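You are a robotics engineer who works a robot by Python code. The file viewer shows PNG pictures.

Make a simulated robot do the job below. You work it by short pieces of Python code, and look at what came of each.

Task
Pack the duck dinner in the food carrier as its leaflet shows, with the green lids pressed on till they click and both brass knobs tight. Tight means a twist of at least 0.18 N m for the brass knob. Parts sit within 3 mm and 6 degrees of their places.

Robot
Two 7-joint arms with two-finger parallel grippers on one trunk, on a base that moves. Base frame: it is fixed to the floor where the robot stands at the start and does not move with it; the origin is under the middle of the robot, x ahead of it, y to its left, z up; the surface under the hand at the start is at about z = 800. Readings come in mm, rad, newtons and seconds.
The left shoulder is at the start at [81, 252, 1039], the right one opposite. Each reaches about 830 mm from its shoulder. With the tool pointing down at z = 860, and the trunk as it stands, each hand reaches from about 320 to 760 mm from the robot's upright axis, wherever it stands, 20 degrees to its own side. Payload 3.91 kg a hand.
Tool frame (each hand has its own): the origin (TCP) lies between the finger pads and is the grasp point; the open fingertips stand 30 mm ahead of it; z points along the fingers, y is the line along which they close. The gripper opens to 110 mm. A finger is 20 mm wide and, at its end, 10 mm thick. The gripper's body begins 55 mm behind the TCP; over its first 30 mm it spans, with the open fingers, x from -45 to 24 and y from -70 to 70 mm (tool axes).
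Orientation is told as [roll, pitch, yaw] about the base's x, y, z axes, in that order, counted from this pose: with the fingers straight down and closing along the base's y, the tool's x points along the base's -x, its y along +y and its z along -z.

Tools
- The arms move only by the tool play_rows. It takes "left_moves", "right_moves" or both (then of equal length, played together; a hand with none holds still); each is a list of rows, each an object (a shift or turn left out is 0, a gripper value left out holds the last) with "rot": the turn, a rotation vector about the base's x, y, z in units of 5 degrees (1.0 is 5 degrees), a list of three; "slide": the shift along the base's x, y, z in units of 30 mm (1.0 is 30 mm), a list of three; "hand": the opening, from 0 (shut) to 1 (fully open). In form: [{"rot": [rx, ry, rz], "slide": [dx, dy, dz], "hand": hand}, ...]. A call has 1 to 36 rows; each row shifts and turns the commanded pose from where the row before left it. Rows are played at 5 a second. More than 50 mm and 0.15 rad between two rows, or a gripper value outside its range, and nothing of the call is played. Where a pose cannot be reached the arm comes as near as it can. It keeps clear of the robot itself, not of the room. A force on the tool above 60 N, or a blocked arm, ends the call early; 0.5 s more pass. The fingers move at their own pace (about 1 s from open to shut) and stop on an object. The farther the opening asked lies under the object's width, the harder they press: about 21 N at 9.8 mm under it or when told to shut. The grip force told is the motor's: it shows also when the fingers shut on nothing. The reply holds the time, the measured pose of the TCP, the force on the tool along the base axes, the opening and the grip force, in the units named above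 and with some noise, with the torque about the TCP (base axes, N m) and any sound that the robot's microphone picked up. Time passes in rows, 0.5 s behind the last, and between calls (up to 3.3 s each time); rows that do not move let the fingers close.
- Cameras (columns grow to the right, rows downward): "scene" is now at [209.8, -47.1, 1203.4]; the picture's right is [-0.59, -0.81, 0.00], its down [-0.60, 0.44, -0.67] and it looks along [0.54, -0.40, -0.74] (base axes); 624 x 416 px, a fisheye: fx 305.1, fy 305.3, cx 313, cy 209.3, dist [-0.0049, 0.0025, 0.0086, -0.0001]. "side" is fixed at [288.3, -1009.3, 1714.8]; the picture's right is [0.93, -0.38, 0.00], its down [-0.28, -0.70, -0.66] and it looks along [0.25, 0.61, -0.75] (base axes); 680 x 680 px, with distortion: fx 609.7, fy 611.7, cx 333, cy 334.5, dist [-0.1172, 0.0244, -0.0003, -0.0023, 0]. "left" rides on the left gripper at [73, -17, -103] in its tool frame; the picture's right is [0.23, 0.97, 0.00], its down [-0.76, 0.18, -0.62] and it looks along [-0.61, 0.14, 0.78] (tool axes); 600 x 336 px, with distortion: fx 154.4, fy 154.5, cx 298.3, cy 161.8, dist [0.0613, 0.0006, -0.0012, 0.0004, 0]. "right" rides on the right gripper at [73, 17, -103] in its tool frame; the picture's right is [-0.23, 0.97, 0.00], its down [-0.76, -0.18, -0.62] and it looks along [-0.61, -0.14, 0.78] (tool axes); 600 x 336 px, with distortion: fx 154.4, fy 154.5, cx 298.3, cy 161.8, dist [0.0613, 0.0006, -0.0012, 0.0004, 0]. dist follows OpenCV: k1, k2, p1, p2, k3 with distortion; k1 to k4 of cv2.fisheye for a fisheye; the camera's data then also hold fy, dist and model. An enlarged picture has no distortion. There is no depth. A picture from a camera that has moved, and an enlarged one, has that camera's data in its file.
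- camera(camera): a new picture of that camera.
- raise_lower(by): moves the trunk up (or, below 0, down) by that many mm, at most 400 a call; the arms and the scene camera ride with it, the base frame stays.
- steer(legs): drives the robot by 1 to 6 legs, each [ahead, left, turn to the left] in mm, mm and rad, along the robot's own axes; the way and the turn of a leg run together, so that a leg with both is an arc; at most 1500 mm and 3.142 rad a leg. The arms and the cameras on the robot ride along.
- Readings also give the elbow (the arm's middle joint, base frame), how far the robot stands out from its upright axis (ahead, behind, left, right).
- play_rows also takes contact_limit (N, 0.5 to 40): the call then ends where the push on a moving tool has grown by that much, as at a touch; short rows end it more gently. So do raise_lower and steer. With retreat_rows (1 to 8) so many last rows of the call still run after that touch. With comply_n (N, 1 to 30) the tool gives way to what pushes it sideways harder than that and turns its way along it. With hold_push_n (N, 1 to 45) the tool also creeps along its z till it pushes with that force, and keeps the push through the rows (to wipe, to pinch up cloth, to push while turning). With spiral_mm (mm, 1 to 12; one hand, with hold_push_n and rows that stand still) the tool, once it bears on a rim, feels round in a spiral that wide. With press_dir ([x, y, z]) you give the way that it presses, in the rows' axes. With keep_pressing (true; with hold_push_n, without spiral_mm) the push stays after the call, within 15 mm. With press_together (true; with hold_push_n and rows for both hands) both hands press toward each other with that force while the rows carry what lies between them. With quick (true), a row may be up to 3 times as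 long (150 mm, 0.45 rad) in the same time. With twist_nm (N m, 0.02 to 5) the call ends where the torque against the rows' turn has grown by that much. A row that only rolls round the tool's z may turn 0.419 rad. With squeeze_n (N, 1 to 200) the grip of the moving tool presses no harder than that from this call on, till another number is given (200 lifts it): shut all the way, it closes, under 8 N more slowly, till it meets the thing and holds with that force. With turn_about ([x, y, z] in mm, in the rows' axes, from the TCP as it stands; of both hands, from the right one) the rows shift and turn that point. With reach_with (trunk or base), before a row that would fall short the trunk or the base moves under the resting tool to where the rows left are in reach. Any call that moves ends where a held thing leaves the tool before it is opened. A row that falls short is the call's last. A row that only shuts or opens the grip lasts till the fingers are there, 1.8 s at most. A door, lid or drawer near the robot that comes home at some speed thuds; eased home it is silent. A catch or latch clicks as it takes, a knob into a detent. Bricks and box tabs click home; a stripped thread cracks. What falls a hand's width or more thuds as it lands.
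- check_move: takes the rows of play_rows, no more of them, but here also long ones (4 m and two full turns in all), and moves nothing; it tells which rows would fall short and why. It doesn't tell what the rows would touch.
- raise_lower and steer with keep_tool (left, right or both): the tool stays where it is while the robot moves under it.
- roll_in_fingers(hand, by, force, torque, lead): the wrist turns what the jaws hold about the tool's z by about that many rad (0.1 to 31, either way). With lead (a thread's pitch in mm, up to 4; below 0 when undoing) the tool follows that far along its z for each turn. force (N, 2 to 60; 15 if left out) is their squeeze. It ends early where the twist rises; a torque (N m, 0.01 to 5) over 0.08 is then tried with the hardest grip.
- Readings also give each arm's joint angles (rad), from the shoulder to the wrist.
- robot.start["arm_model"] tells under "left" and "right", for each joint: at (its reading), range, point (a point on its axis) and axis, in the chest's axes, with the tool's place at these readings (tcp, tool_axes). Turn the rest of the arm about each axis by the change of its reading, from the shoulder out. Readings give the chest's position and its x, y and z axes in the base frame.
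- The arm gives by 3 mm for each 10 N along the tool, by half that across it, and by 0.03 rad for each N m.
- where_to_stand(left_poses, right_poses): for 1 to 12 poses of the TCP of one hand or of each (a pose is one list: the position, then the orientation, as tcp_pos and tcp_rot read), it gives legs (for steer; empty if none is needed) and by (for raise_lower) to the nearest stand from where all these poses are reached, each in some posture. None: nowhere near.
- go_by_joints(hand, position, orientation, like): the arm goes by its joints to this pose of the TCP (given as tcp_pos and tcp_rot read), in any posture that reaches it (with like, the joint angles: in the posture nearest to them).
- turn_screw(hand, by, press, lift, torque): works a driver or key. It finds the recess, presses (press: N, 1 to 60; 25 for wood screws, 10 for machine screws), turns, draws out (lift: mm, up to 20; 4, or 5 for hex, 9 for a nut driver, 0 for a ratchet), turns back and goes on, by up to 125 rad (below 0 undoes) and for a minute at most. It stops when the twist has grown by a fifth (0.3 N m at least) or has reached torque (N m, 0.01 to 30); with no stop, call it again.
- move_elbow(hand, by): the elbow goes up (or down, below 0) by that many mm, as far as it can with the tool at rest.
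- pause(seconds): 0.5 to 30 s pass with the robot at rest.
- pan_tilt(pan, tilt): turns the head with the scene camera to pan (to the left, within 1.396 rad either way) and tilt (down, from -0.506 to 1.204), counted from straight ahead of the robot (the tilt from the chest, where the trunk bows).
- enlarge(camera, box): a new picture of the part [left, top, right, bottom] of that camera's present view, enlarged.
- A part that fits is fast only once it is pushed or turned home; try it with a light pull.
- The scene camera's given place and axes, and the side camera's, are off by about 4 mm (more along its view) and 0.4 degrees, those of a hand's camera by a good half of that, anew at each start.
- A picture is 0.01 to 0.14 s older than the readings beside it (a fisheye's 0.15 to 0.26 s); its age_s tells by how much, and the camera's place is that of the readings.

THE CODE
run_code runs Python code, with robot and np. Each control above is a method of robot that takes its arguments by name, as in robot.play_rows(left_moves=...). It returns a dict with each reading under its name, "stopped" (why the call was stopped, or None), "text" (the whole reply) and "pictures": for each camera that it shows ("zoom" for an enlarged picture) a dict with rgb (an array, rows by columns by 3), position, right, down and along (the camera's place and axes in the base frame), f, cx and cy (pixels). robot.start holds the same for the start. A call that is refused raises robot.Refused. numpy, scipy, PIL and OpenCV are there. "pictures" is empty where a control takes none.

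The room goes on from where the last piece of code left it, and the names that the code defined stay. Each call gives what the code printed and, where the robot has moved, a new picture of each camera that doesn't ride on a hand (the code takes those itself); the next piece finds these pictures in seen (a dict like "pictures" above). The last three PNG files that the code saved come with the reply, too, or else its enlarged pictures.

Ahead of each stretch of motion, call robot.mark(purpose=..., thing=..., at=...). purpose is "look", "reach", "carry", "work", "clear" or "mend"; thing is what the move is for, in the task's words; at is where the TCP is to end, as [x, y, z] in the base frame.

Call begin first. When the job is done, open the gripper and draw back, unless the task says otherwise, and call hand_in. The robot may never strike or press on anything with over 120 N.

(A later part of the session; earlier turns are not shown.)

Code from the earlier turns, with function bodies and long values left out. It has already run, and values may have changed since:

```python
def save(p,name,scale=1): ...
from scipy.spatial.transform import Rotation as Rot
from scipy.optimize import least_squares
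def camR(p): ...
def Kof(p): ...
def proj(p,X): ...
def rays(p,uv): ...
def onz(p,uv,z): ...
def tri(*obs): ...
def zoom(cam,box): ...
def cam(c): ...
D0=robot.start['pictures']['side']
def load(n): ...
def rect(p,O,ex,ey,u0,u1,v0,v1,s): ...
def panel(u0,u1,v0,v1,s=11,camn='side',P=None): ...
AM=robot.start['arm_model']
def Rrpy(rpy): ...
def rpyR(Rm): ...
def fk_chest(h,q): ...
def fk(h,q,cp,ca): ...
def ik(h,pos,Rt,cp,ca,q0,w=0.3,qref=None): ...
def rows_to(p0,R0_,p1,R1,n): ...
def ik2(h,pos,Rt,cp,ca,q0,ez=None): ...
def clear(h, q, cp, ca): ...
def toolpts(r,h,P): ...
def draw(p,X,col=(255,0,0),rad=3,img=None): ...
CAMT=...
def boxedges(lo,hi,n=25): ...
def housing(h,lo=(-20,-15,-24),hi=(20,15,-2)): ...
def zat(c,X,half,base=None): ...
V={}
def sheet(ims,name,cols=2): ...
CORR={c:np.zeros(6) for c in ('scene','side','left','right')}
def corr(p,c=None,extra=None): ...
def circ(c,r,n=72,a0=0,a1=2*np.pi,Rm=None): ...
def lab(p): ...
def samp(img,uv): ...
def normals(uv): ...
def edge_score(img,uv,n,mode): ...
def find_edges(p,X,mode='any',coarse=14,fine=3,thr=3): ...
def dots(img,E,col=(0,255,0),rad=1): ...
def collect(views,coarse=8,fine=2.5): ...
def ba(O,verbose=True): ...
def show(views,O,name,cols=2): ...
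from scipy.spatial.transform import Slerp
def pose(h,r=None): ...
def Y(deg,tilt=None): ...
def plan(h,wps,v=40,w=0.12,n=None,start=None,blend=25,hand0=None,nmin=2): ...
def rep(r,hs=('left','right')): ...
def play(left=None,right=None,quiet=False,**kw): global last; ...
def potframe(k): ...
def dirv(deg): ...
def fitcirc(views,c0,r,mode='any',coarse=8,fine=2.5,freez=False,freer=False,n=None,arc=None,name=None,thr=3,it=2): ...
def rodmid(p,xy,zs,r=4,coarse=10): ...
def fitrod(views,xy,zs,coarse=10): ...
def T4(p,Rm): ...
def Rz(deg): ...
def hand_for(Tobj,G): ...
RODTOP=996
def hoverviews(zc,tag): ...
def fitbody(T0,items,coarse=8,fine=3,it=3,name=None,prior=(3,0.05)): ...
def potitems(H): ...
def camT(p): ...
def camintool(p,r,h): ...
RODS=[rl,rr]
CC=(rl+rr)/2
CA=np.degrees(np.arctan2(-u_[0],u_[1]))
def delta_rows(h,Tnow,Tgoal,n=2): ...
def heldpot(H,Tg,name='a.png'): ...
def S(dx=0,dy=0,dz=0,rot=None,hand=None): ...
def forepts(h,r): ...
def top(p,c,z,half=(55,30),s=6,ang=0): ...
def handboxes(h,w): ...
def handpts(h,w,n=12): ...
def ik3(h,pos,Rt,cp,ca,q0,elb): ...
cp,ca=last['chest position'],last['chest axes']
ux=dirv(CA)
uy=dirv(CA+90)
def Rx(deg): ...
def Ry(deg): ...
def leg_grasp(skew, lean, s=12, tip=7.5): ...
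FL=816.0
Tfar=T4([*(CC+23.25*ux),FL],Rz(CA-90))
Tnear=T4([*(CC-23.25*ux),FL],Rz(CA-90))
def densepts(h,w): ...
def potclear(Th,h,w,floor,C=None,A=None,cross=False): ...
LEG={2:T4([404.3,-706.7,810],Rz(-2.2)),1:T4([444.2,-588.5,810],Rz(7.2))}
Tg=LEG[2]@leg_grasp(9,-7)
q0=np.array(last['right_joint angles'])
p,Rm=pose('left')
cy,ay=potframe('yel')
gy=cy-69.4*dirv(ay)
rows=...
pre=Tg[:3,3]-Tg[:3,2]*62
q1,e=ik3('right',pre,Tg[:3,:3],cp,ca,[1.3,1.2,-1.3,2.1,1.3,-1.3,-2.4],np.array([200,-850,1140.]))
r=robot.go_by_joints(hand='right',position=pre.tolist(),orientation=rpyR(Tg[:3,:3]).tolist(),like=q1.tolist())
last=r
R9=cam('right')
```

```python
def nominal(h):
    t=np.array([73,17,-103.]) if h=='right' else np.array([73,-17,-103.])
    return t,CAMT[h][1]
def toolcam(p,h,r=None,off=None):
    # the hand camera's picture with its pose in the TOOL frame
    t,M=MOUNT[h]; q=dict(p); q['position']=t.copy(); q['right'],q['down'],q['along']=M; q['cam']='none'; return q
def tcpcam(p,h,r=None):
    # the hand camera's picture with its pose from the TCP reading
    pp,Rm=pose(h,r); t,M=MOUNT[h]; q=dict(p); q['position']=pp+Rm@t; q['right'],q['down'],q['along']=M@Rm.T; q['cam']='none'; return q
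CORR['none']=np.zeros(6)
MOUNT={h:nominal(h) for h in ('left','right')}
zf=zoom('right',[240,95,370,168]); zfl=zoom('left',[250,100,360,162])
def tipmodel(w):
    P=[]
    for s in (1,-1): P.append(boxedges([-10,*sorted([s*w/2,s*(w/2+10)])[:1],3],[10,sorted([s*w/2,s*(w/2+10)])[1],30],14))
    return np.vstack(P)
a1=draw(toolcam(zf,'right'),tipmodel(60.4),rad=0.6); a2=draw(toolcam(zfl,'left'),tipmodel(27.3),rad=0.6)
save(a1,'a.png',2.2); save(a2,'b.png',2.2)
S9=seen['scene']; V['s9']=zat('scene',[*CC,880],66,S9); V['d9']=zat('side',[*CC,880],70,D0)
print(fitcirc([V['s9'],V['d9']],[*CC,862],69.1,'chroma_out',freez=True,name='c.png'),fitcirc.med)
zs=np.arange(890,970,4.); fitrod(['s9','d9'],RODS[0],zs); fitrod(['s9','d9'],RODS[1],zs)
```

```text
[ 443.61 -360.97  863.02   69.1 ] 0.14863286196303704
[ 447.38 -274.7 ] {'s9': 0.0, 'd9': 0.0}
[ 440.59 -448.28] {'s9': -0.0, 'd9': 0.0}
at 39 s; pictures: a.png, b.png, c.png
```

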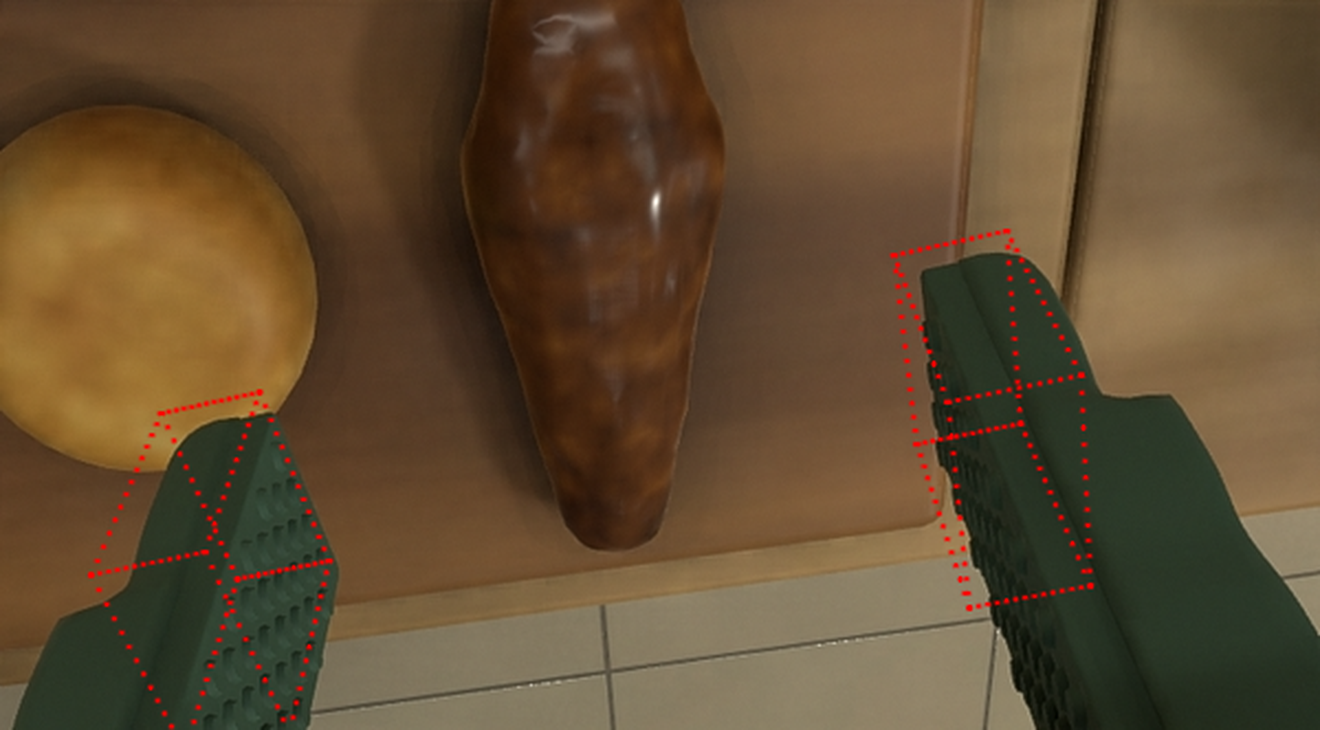

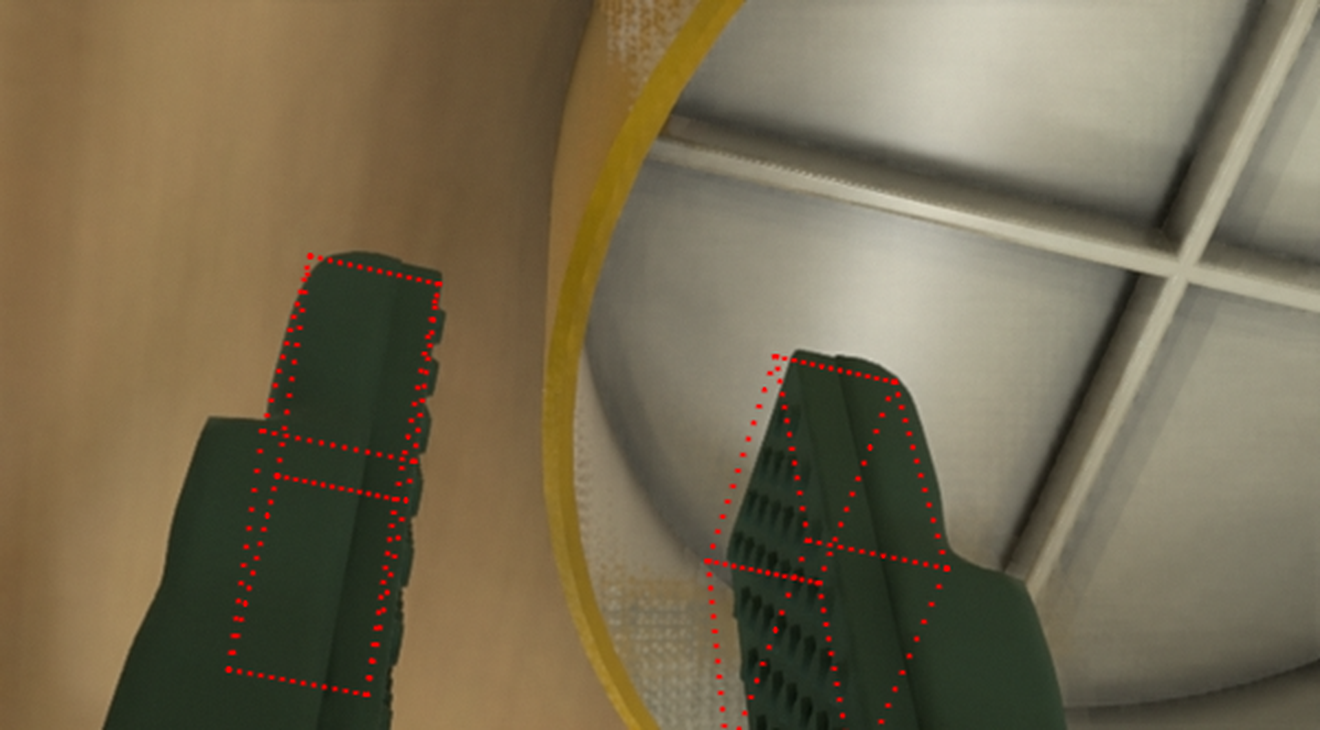

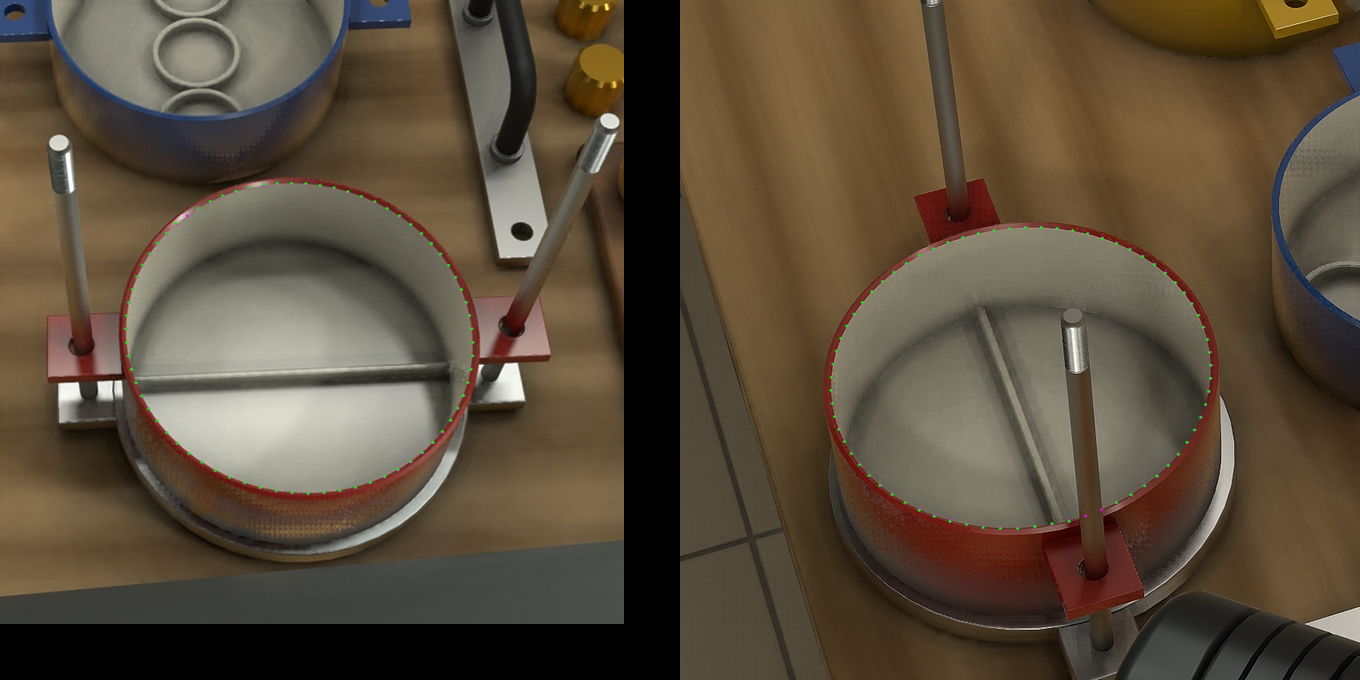

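```python
def calib_tip(h,z,w,px):
    t,M=nominal(h); M=Rot.from_rotvec(CORR[h][3:]).as_matrix().T@M
    def f(x):
        MOUNT[h]=(t+x[0]*M[0]+x[1]*M[1]+CORR[h][2]*M[2],M)
        return (proj(toolcam(z,h),[[10,-w/2-x[2],30],[10,w/2+x[2],30]])-np.array(px)/2.2+0.27).ravel()
    s=least_squares(f,[0,0,0.7]); f(s.x); print(h,s.x,s.fun,MOUNT[h][0])
calib_tip('right',zf,60.4,[(272,414),(921,271)]); calib_tip('left',zfl,27.3,[(441,272),(796,350)])
RODS=[np.array([447.4,-274.7]),np.array([440.55,-448.5])]; CC=np.array([443.8,-361.2]); u_=RODS[0]-RODS[1]; CA=np.degrees(np.arctan2(-u_[0],u_[1])); ux=dirv(CA); uy=dirv(CA+90)
DZ=1.2  # TCP reading minus camera gauge
zl2=zat('right',[408,-707,822],70,R9); zl1=zat('right',[450,-590,822],85,R9)
sheet([top(tcpcam(zl2,'right'),LEG[2][:2,3],823+DZ,ang=-2.2),top(tcpcam(zl1,'right'),LEG[1][:2,3],823+DZ,ang=7.2),top(zat('scene',[404,-707,822],30,S9),LEG[2][:2,3],823,ang=-2.2),top(zat('scene',[444,-590,822],30,S9),LEG[1][:2,3],823,ang=7.2)],'a.png')
POT={}
for k,c0 in {1:[524,-549],2:[480,-646],3:[414,-651],4:[513,-721]}.items():
    vs=[V['C'],V['s_food'],V['r_food']]
    POT[k]=fitcirc(vs,[*c0,827],22.5,[0.3,0,-1.0] if False else 'bright_in',coarse=14,fine=4,freez=True,freer=True,it=3); print(k,POT[k],fitcirc.med)
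```

```text
right [-2.11 -1.64  0.96] [-0.07 -0.31  0.06  0.29] [  75.6    15.45 -103.09]
left [-0.9   1.13  0.86] [-0.04  0.18  0.04 -0.19] [  72.62  -17.84 -104.59]
1 [ 524.97 -548.    828.42   22.79] 0.8054149052328086
2 [ 480.74 -644.64  826.34   22.42] 0.6708500288285713
3 [ 413.67 -650.52  829.55   22.3 ] 0.37676099967721655
4 [ 512.82 -719.65  828.18   22.93] 0.690996675327737
at 39 s; pictures: a.png
```

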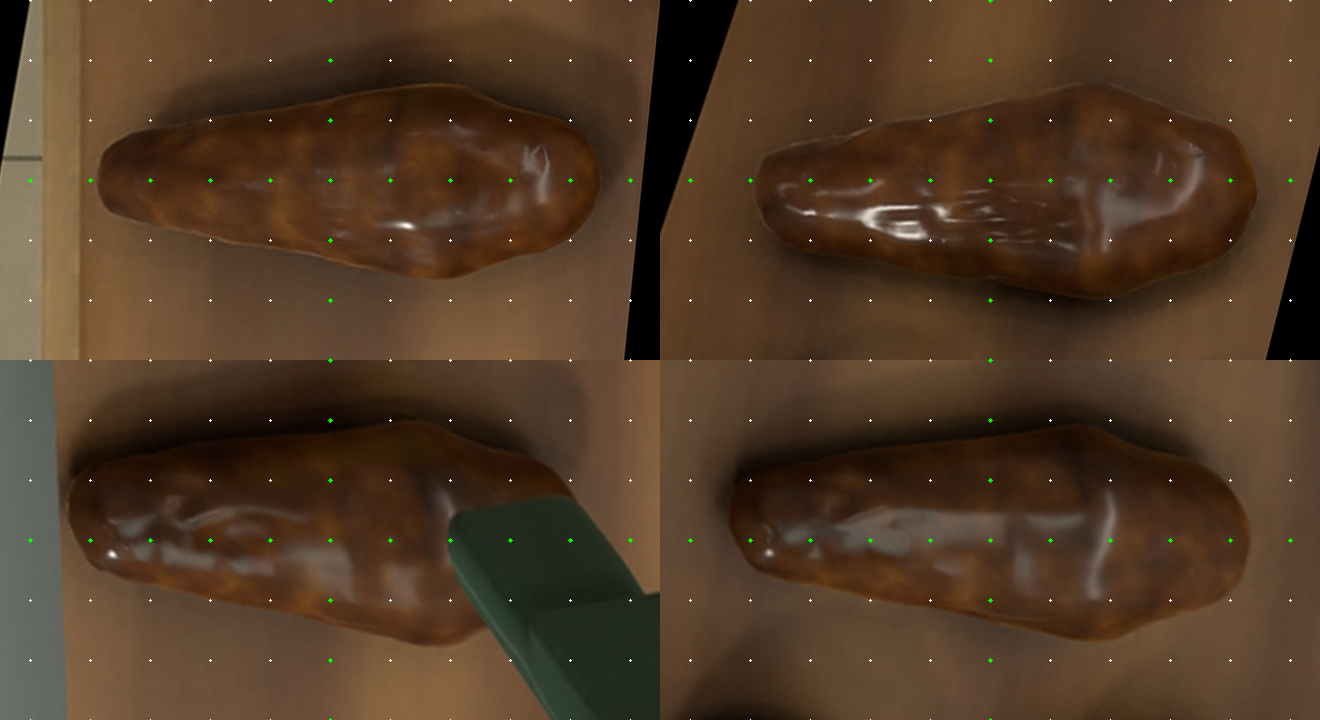

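```python
GLEG=leg_grasp(9,-7)
Tg=T4([2,0,DZ],np.eye(3))@LEG[2]@GLEG; print(Tg[:3,3])
rows=plan('right',[(Tg[:3,3]-Tg[:3,2]*25,Tg[:3,:3],0.36),(Tg[:3,3],Tg[:3,:3],0.36)],v=14,blend=5)
print(len(rows))
r=play(right=rows)
Rg=cam('right'); zf=zoom('right',[230,80,380,165])
sheet([zf,zat('scene',[404,-707,822],40,S9)],'a.png')
save(top(tcpcam(zat('right',[412,-707,822],85,Rg),'right'),LEG[2][:2,3],823+DZ,ang=-2.2),'b.png')
```

```text
[ 418.41 -704.18  848.52]
6
t=40.2 stopped=None
 right: pos [417.0, -702.5, 848.2] rpy° [   6.7    -1.15 -173.15] F [-0.2, -0.2, -0.9] M [-0.02, -0.01, 0.03] w 39.4 g 0.0 elbow [175.9, -853.1, 1122.0] q [1.08, 1.333, -1.117, 2.049, 1.14, -1.403, -2.529]
 right joints allow a turn about the tool's z of: [5.585, -0.524]
at 40 s; pictures: scene, side, a.png, b.png
```

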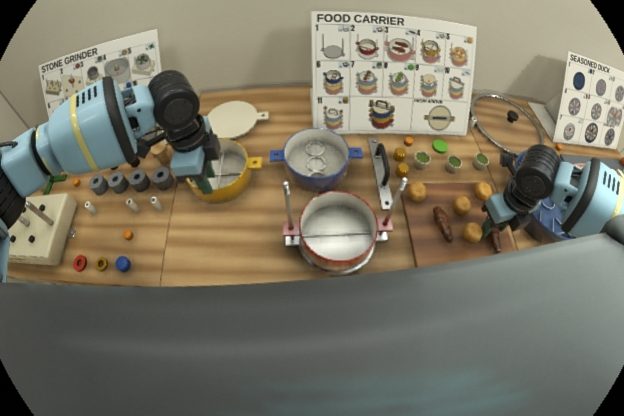

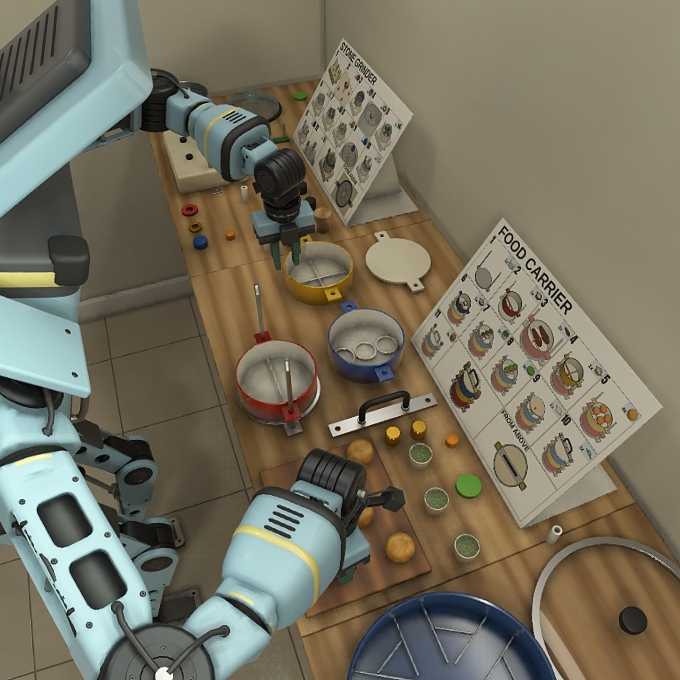

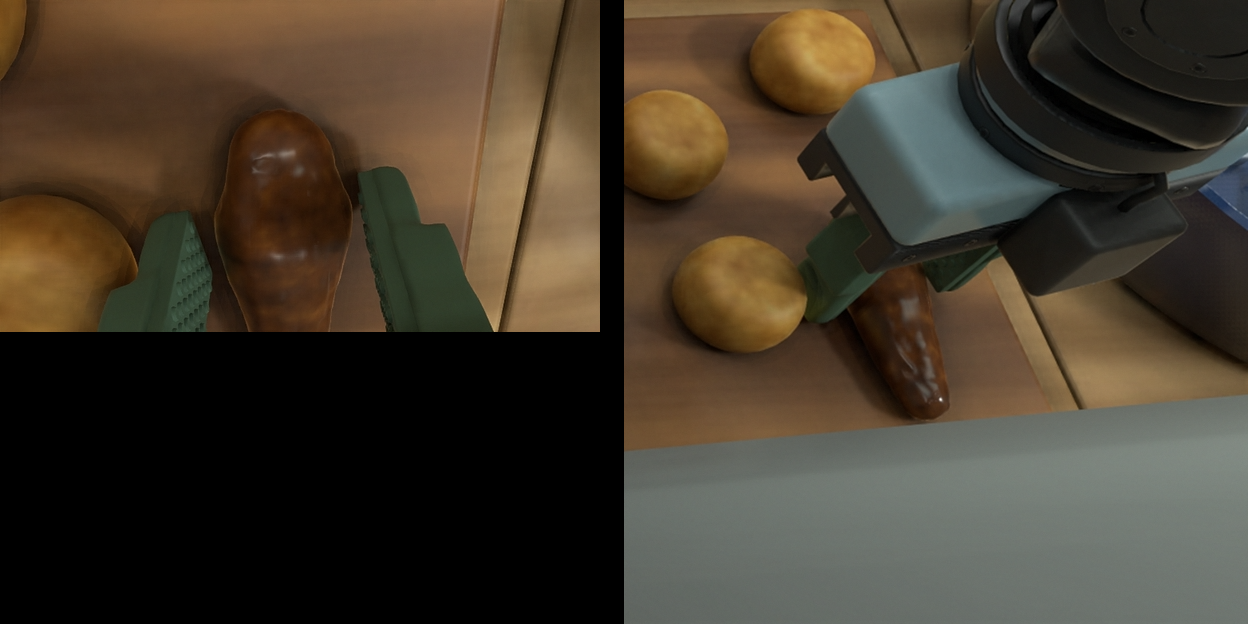

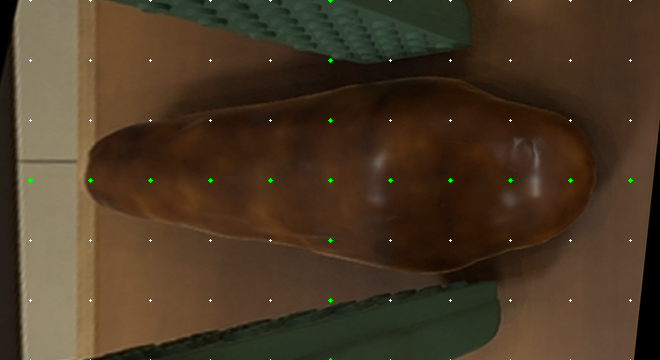

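```python
r=play(right=[S(0.5,-0.8,0,hand=0.0)],squeeze_n=10)
Rg=cam('right'); zg=zat('right',[412,-707,822],85,Rg)
sheet([top(tcpcam(zg,'right'),LEG[2][:2,3],823+DZ,ang=-2.2),zg],'b.png')
```

```text
t=41.1 stopped=None
 right: pos [417.1, -704.2, 847.6] rpy° [   6.65   -0.97 -173.21] F [-0.1, -0.2, -0.4] M [-0.01, 0.02, -0.02] w 30.5 g 9.8 elbow [176.1, -852.4, 1121.0] q [1.079, 1.337, -1.117, 2.046, 1.141, -1.4, -2.532]
 right joints allow a turn about the tool's z of: [5.585, -0.349]
at 41 s; pictures: scene, side, b.png
```

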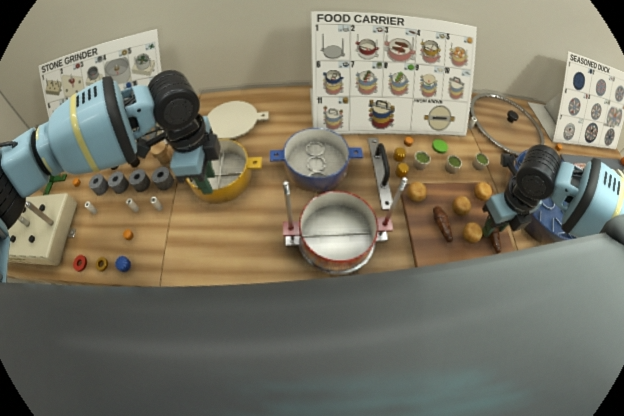

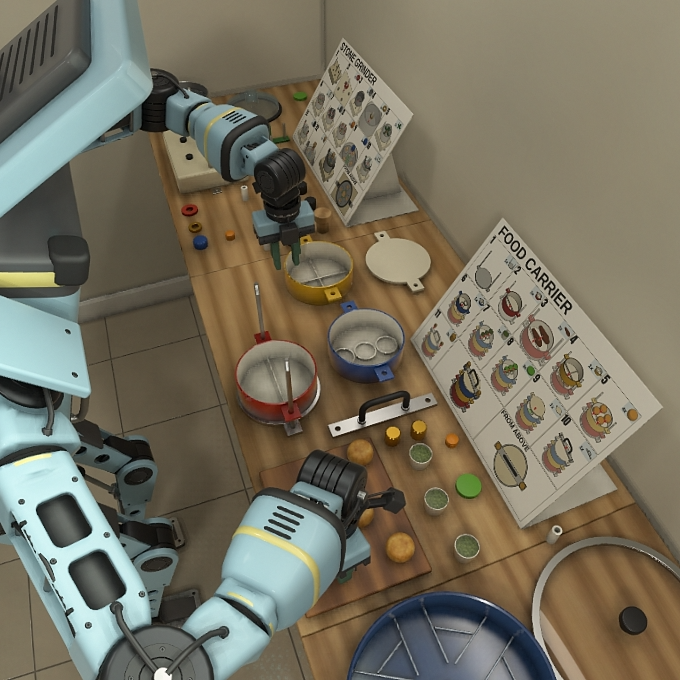

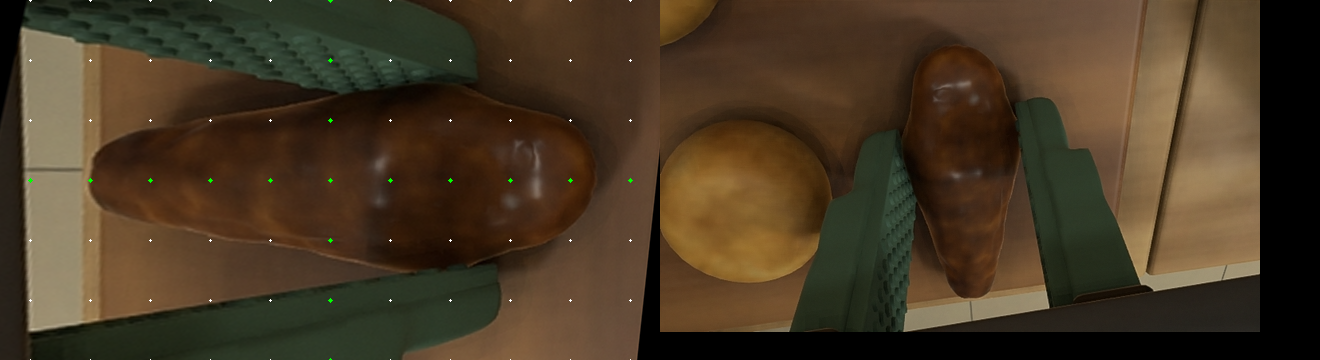

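```python
Tleg=LEG[2]@T4([1.1,0.3,DZ],np.eye(3)); GL=np.linalg.inv(T4(*pose('right')))@Tleg
FL=816.5
Tfar=T4([*(CC+23.25*ux),FL+DZ],Rz(CA-90)); Tnear=T4([*(CC-23.25*ux),FL+DZ],Rz(CA-90))
pf,Rf=hand_for(Tfar,GL); print(pf,np.degrees(rpyR(Rf)),potclear(T4(pf-[0,0,DZ],Rf),'right',35,FL))
p,Rm=pose('right')
Rmid=Slerp([0,1],Rot.from_matrix([Rm,Rf]))
rows=plan('right',[(p+[0,3,55],Rm),([440,-560,1050],Rmid(0.55).as_matrix()),([463,-450,1062],Rmid(0.9).as_matrix()),(pf+[0,0,195],Rf),(pf+[0,0,62],Rf)],v=40,w=0.13,blend=22)
print(len(rows),robot.check_move(right_moves=rows)['text']); print(p+np.cumsum([x['slide'] for x in rows],0)*30)
```

```text
[ 469.26 -373.81  854.1 ] [ 6.65 -0.97 96.74] {'fingers_rod': np.float64(52.6), 'wall': np.float64(4.2), 'low': np.float64(3.3), 'over_div': np.float64(1.9), 'body_rod': np.float64(42.0), 'cam_rod': np.float64(11.9), 'ring_rod': np.float64(36.5)}
20 every row is in reach
[[ 417.1  -703.38  862.69]
 [ 417.35 -700.21  894.51]
 [ 419.76 -684.77  919.75]
 [ 423.02 -664.72  940.68]
 [ 426.27 -644.67  961.61]
 [ 429.52 -624.62  982.54]
 [ 432.77 -604.57 1003.48]
 [ 436.02 -584.52 1024.41]
 [ 439.39 -564.19 1044.21]
 [ 443.99 -540.92 1052.08]
 [ 449.12 -516.37 1054.76]
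 [ 454.25 -491.83 1057.44]
 [ 459.39 -467.28 1060.12]
 [ 463.82 -438.5  1059.78]
 [ 466.95 -401.89 1053.85]
 [ 469.09 -375.86 1038.16]
 [ 469.26 -373.81 1002.13]
 [ 469.26 -373.81  964.35]
 [ 469.26 -373.81  931.21]
 [ 469.26 -373.81  916.1 ]]
at 41 s; pictures: scene, side
```

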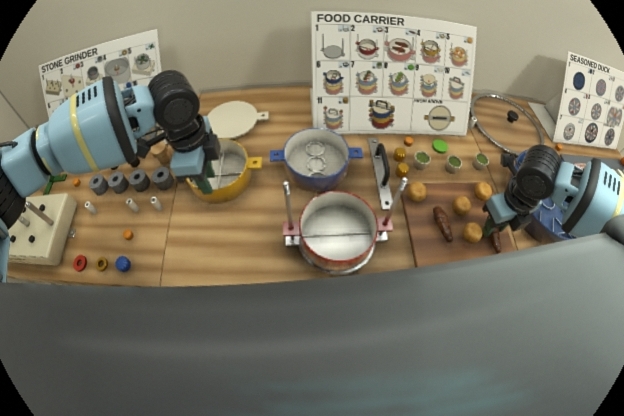

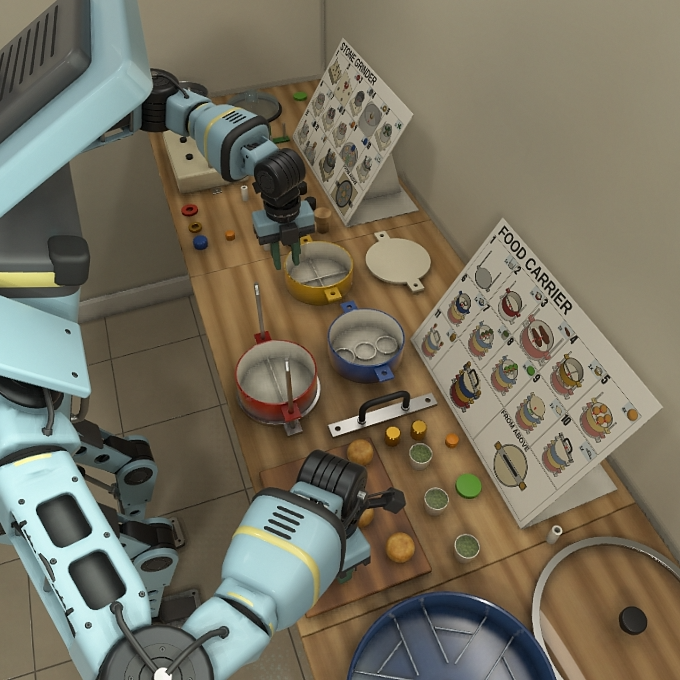

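```python
robot.mark(purpose='carry',thing='duck leg',at=pf.tolist())
r=play(right=rows); print(clear('right',r['right_joint angles'],r['chest position'],r['chest axes']))
def legviews(c,z):
    Rg=cam('right'); Sx=cam('scene')
    zr_=zat('right',[*c,z],100,Rg); zs_=zat('scene',[*c,z],50,Sx); zd_=zat('side',[*c,z],57,D0)
    return zr_,zs_,zd_,Rg
zr_,zs_,zd_,Rg=legviews(Tfar[:2,3],FL+62+13)
sheet([zs_,zd_],'a.png'); save(Rg,'r.png',2)
sheet([top(x,Tfar[:2,3],FL+62+13+dz,ang=CA-90) for x,dz in ((tcpcam(zr_,'right'),DZ),(zs_,0),(zd_,0))],'b.png')
```

```text
t=45.5 stopped=None
 right: pos [471.6, -374.5, 915.3] rpy° [ 6.53 -0.92 96.66] F [-0.1, -0.7, -0.7] M [0.0, -0.01, -0.03] w 30.4 g 9.5 elbow [398.3, -668.1, 1123.9] q [1.705, 0.497, -1.56, 1.843, 1.466, -1.552, -0.344]
 right joints allow a turn about the tool's z of: [3.316, -2.618]
{'fore': 41, 'body': 39, 'cam': 7, 'wrist': 80}
at 46 s; pictures: scene, side, a.png, r.png, b.png
```

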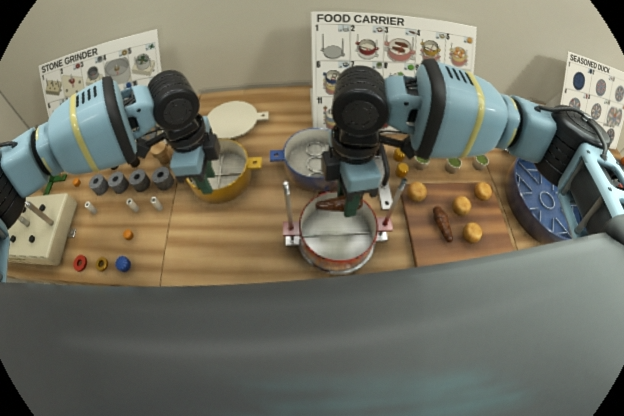

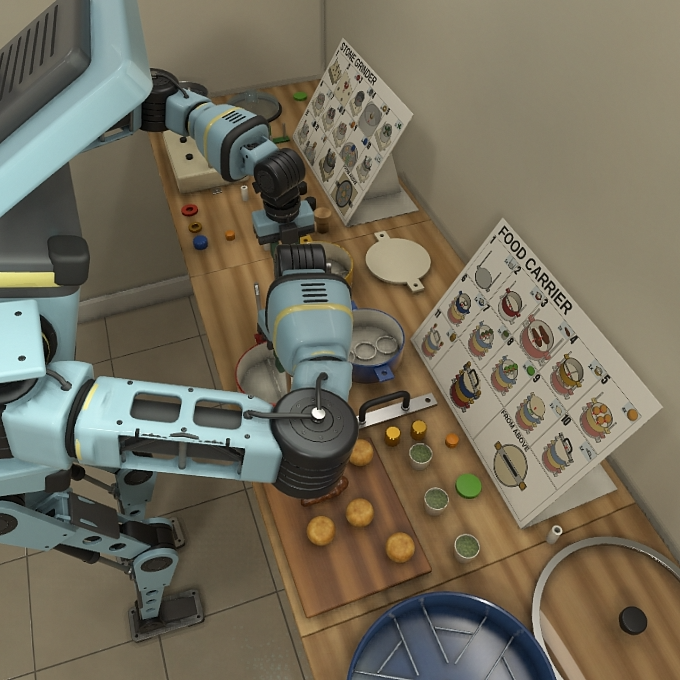

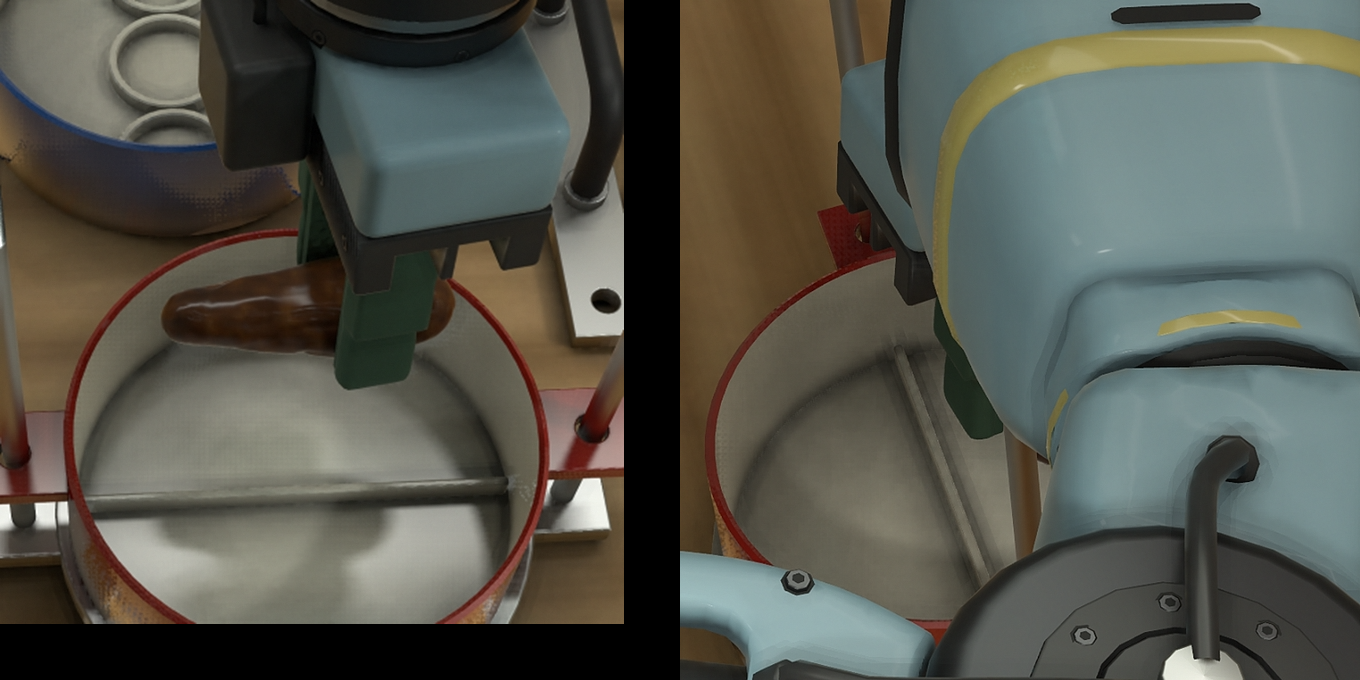

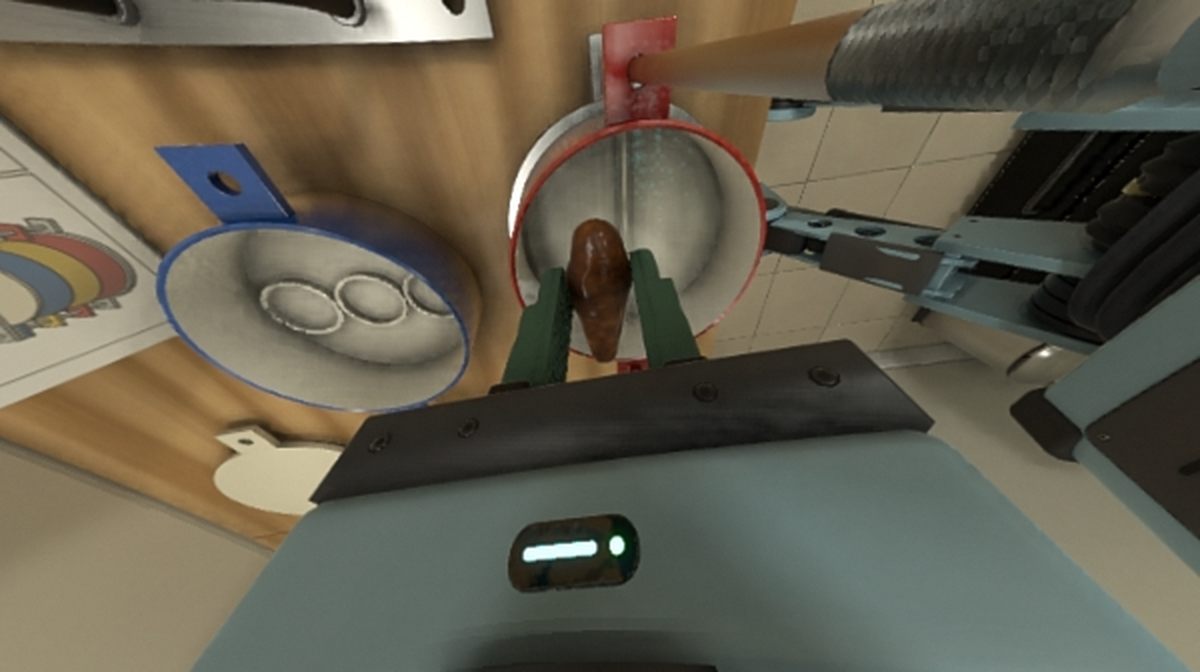

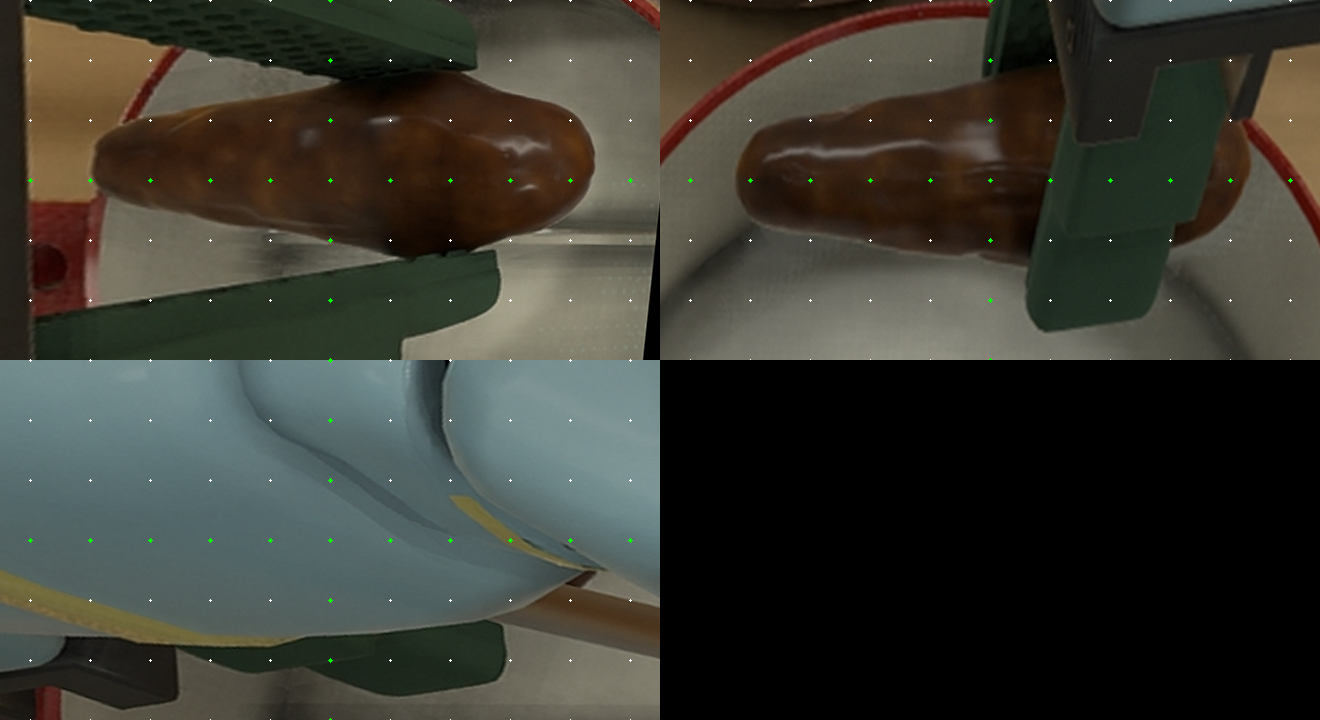

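```python
r=robot.move_elbow(hand='right',by=120); last=r; rep(r,['right']); print(clear('right',r['right_joint angles'],r['chest position'],r['chest axes']))
p,Rm=pose('right'); qq=np.array(r['right_joint angles'])
for dz in (-30,-62): qq,e=ik2('right',p+[-2,0,dz],Rm,r['chest position'],r['chest axes'],qq)
print(qq,fk('right',qq,r['chest position'],r['chest axes'])[2][3],clear('right',qq,r['chest position'],r['chest axes']))
def potcheck(h,zrim,c0=None,name=None):
    # the pot's centre as this hand sees it, in the terms of its own TCP reading
    Rg=cam(h); z=zat(h,[*CC,zrim],130,Rg); q=tcpcam(z,h)
    out=fitcirc([q],[*(CC if c0 is None else c0),zrim+DZ],69.1,'chroma_out',coarse=10,freez=True,name=name); print('pot seen by',h,out,'res',round(fitcirc.med,2),'offset',out[:2]-CC); return out
potcheck('right',863,name='a.png')
```

```text
t=47.0 stopped=None
 right: pos [471.8, -374.7, 915.7] rpy° [ 6.53 -1.09 96.72] F [0.0, -0.8, 0.2] M [0.0, 0.0, -0.01] w 30.4 g 9.3 elbow [412.3, -640.2, 1245.3] q [2.154, 0.393, -2.1, 1.847, 1.785, -1.114, -0.367]
{'fore': 74, 'body': 38, 'cam': 7, 'wrist': 78}
[ 2.04  0.35 -2.16  1.78  1.69 -1.03 -0.36] [ 418.98 -626.92 1206.55] {'fore': 24, 'body': 37, 'cam': -3, 'wrist': 37}
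pot seen by right [ 444.38 -360.89  862.73   69.1 ] res 0.08 offset [0.58 0.31]
at 47 s; pictures: scene, side, a.png
```

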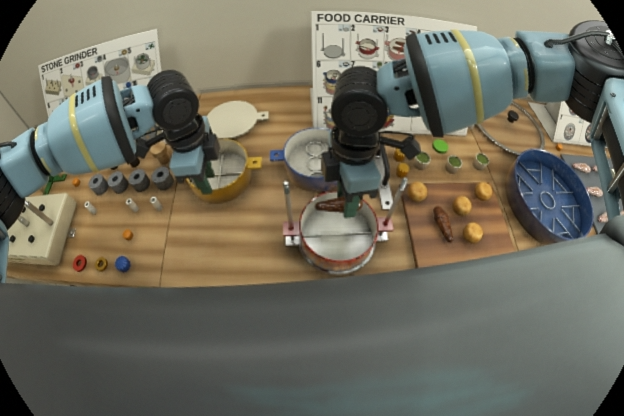

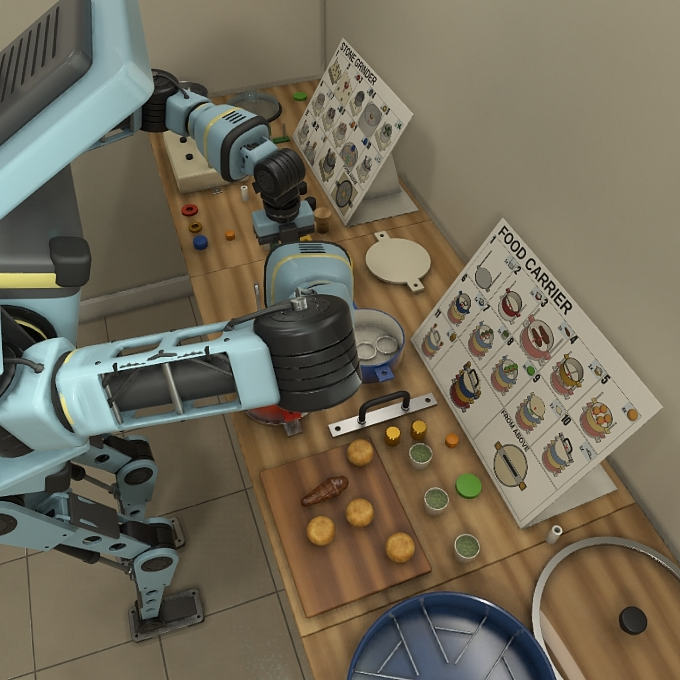

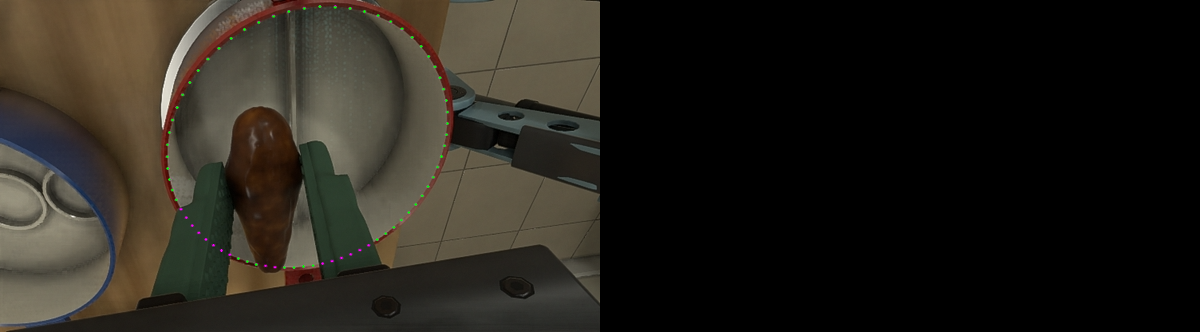

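```python
tgt=pf+[0.6,0.3,0]; p,Rm=pose('right')
rows=plan('right',[([tgt[0],tgt[1],p[2]-12],Rf),([tgt[0],tgt[1],857],Rf)],v=12,blend=3)
r=play(right=rows,contact_limit=4); print(clear('right',r['right_joint angles'],r['chest position'],r['chest axes']))
pc=potcheck('right',863)
zr_,zs_,zd_,Rg=legviews(Tfar[:2,3],FL+16)
save(Rg,'r.png',2)
zl_=pose('right')[0][2]-pf[2]
sheet([top(x,c_,FL+zl_+13+dz,ang=CA-90) for x,dz,c_ in ((tcpcam(zr_,'right'),DZ,pc[:2]+23.25*ux),(zs_,0,Tfar[:2,3]))]+[zs_],'b.png')
```

```text
t=49.8 stopped=None
 right: pos [467.0, -373.4, 858.1] rpy° [ 6.65 -0.97 96.6 ] F [-0.1, -0.5, -1.6] M [-0.02, -0.05, 0.0] w 30.4 g 9.4 elbow [418.1, -624.0, 1210.9] q [2.03, 0.349, -2.152, 1.782, 1.689, -1.037, -0.349]
 right joints allow a turn about the tool's z of: [3.491, -2.618]
{'fore': 26, 'body': 39, 'cam': -4, 'wrist': 40}
pot seen by right [ 443.02 -361.42  862.96   69.1 ] res 0.06 offset [-0.78 -0.22]
at 50 s; pictures: scene, side, r.png, b.png
```

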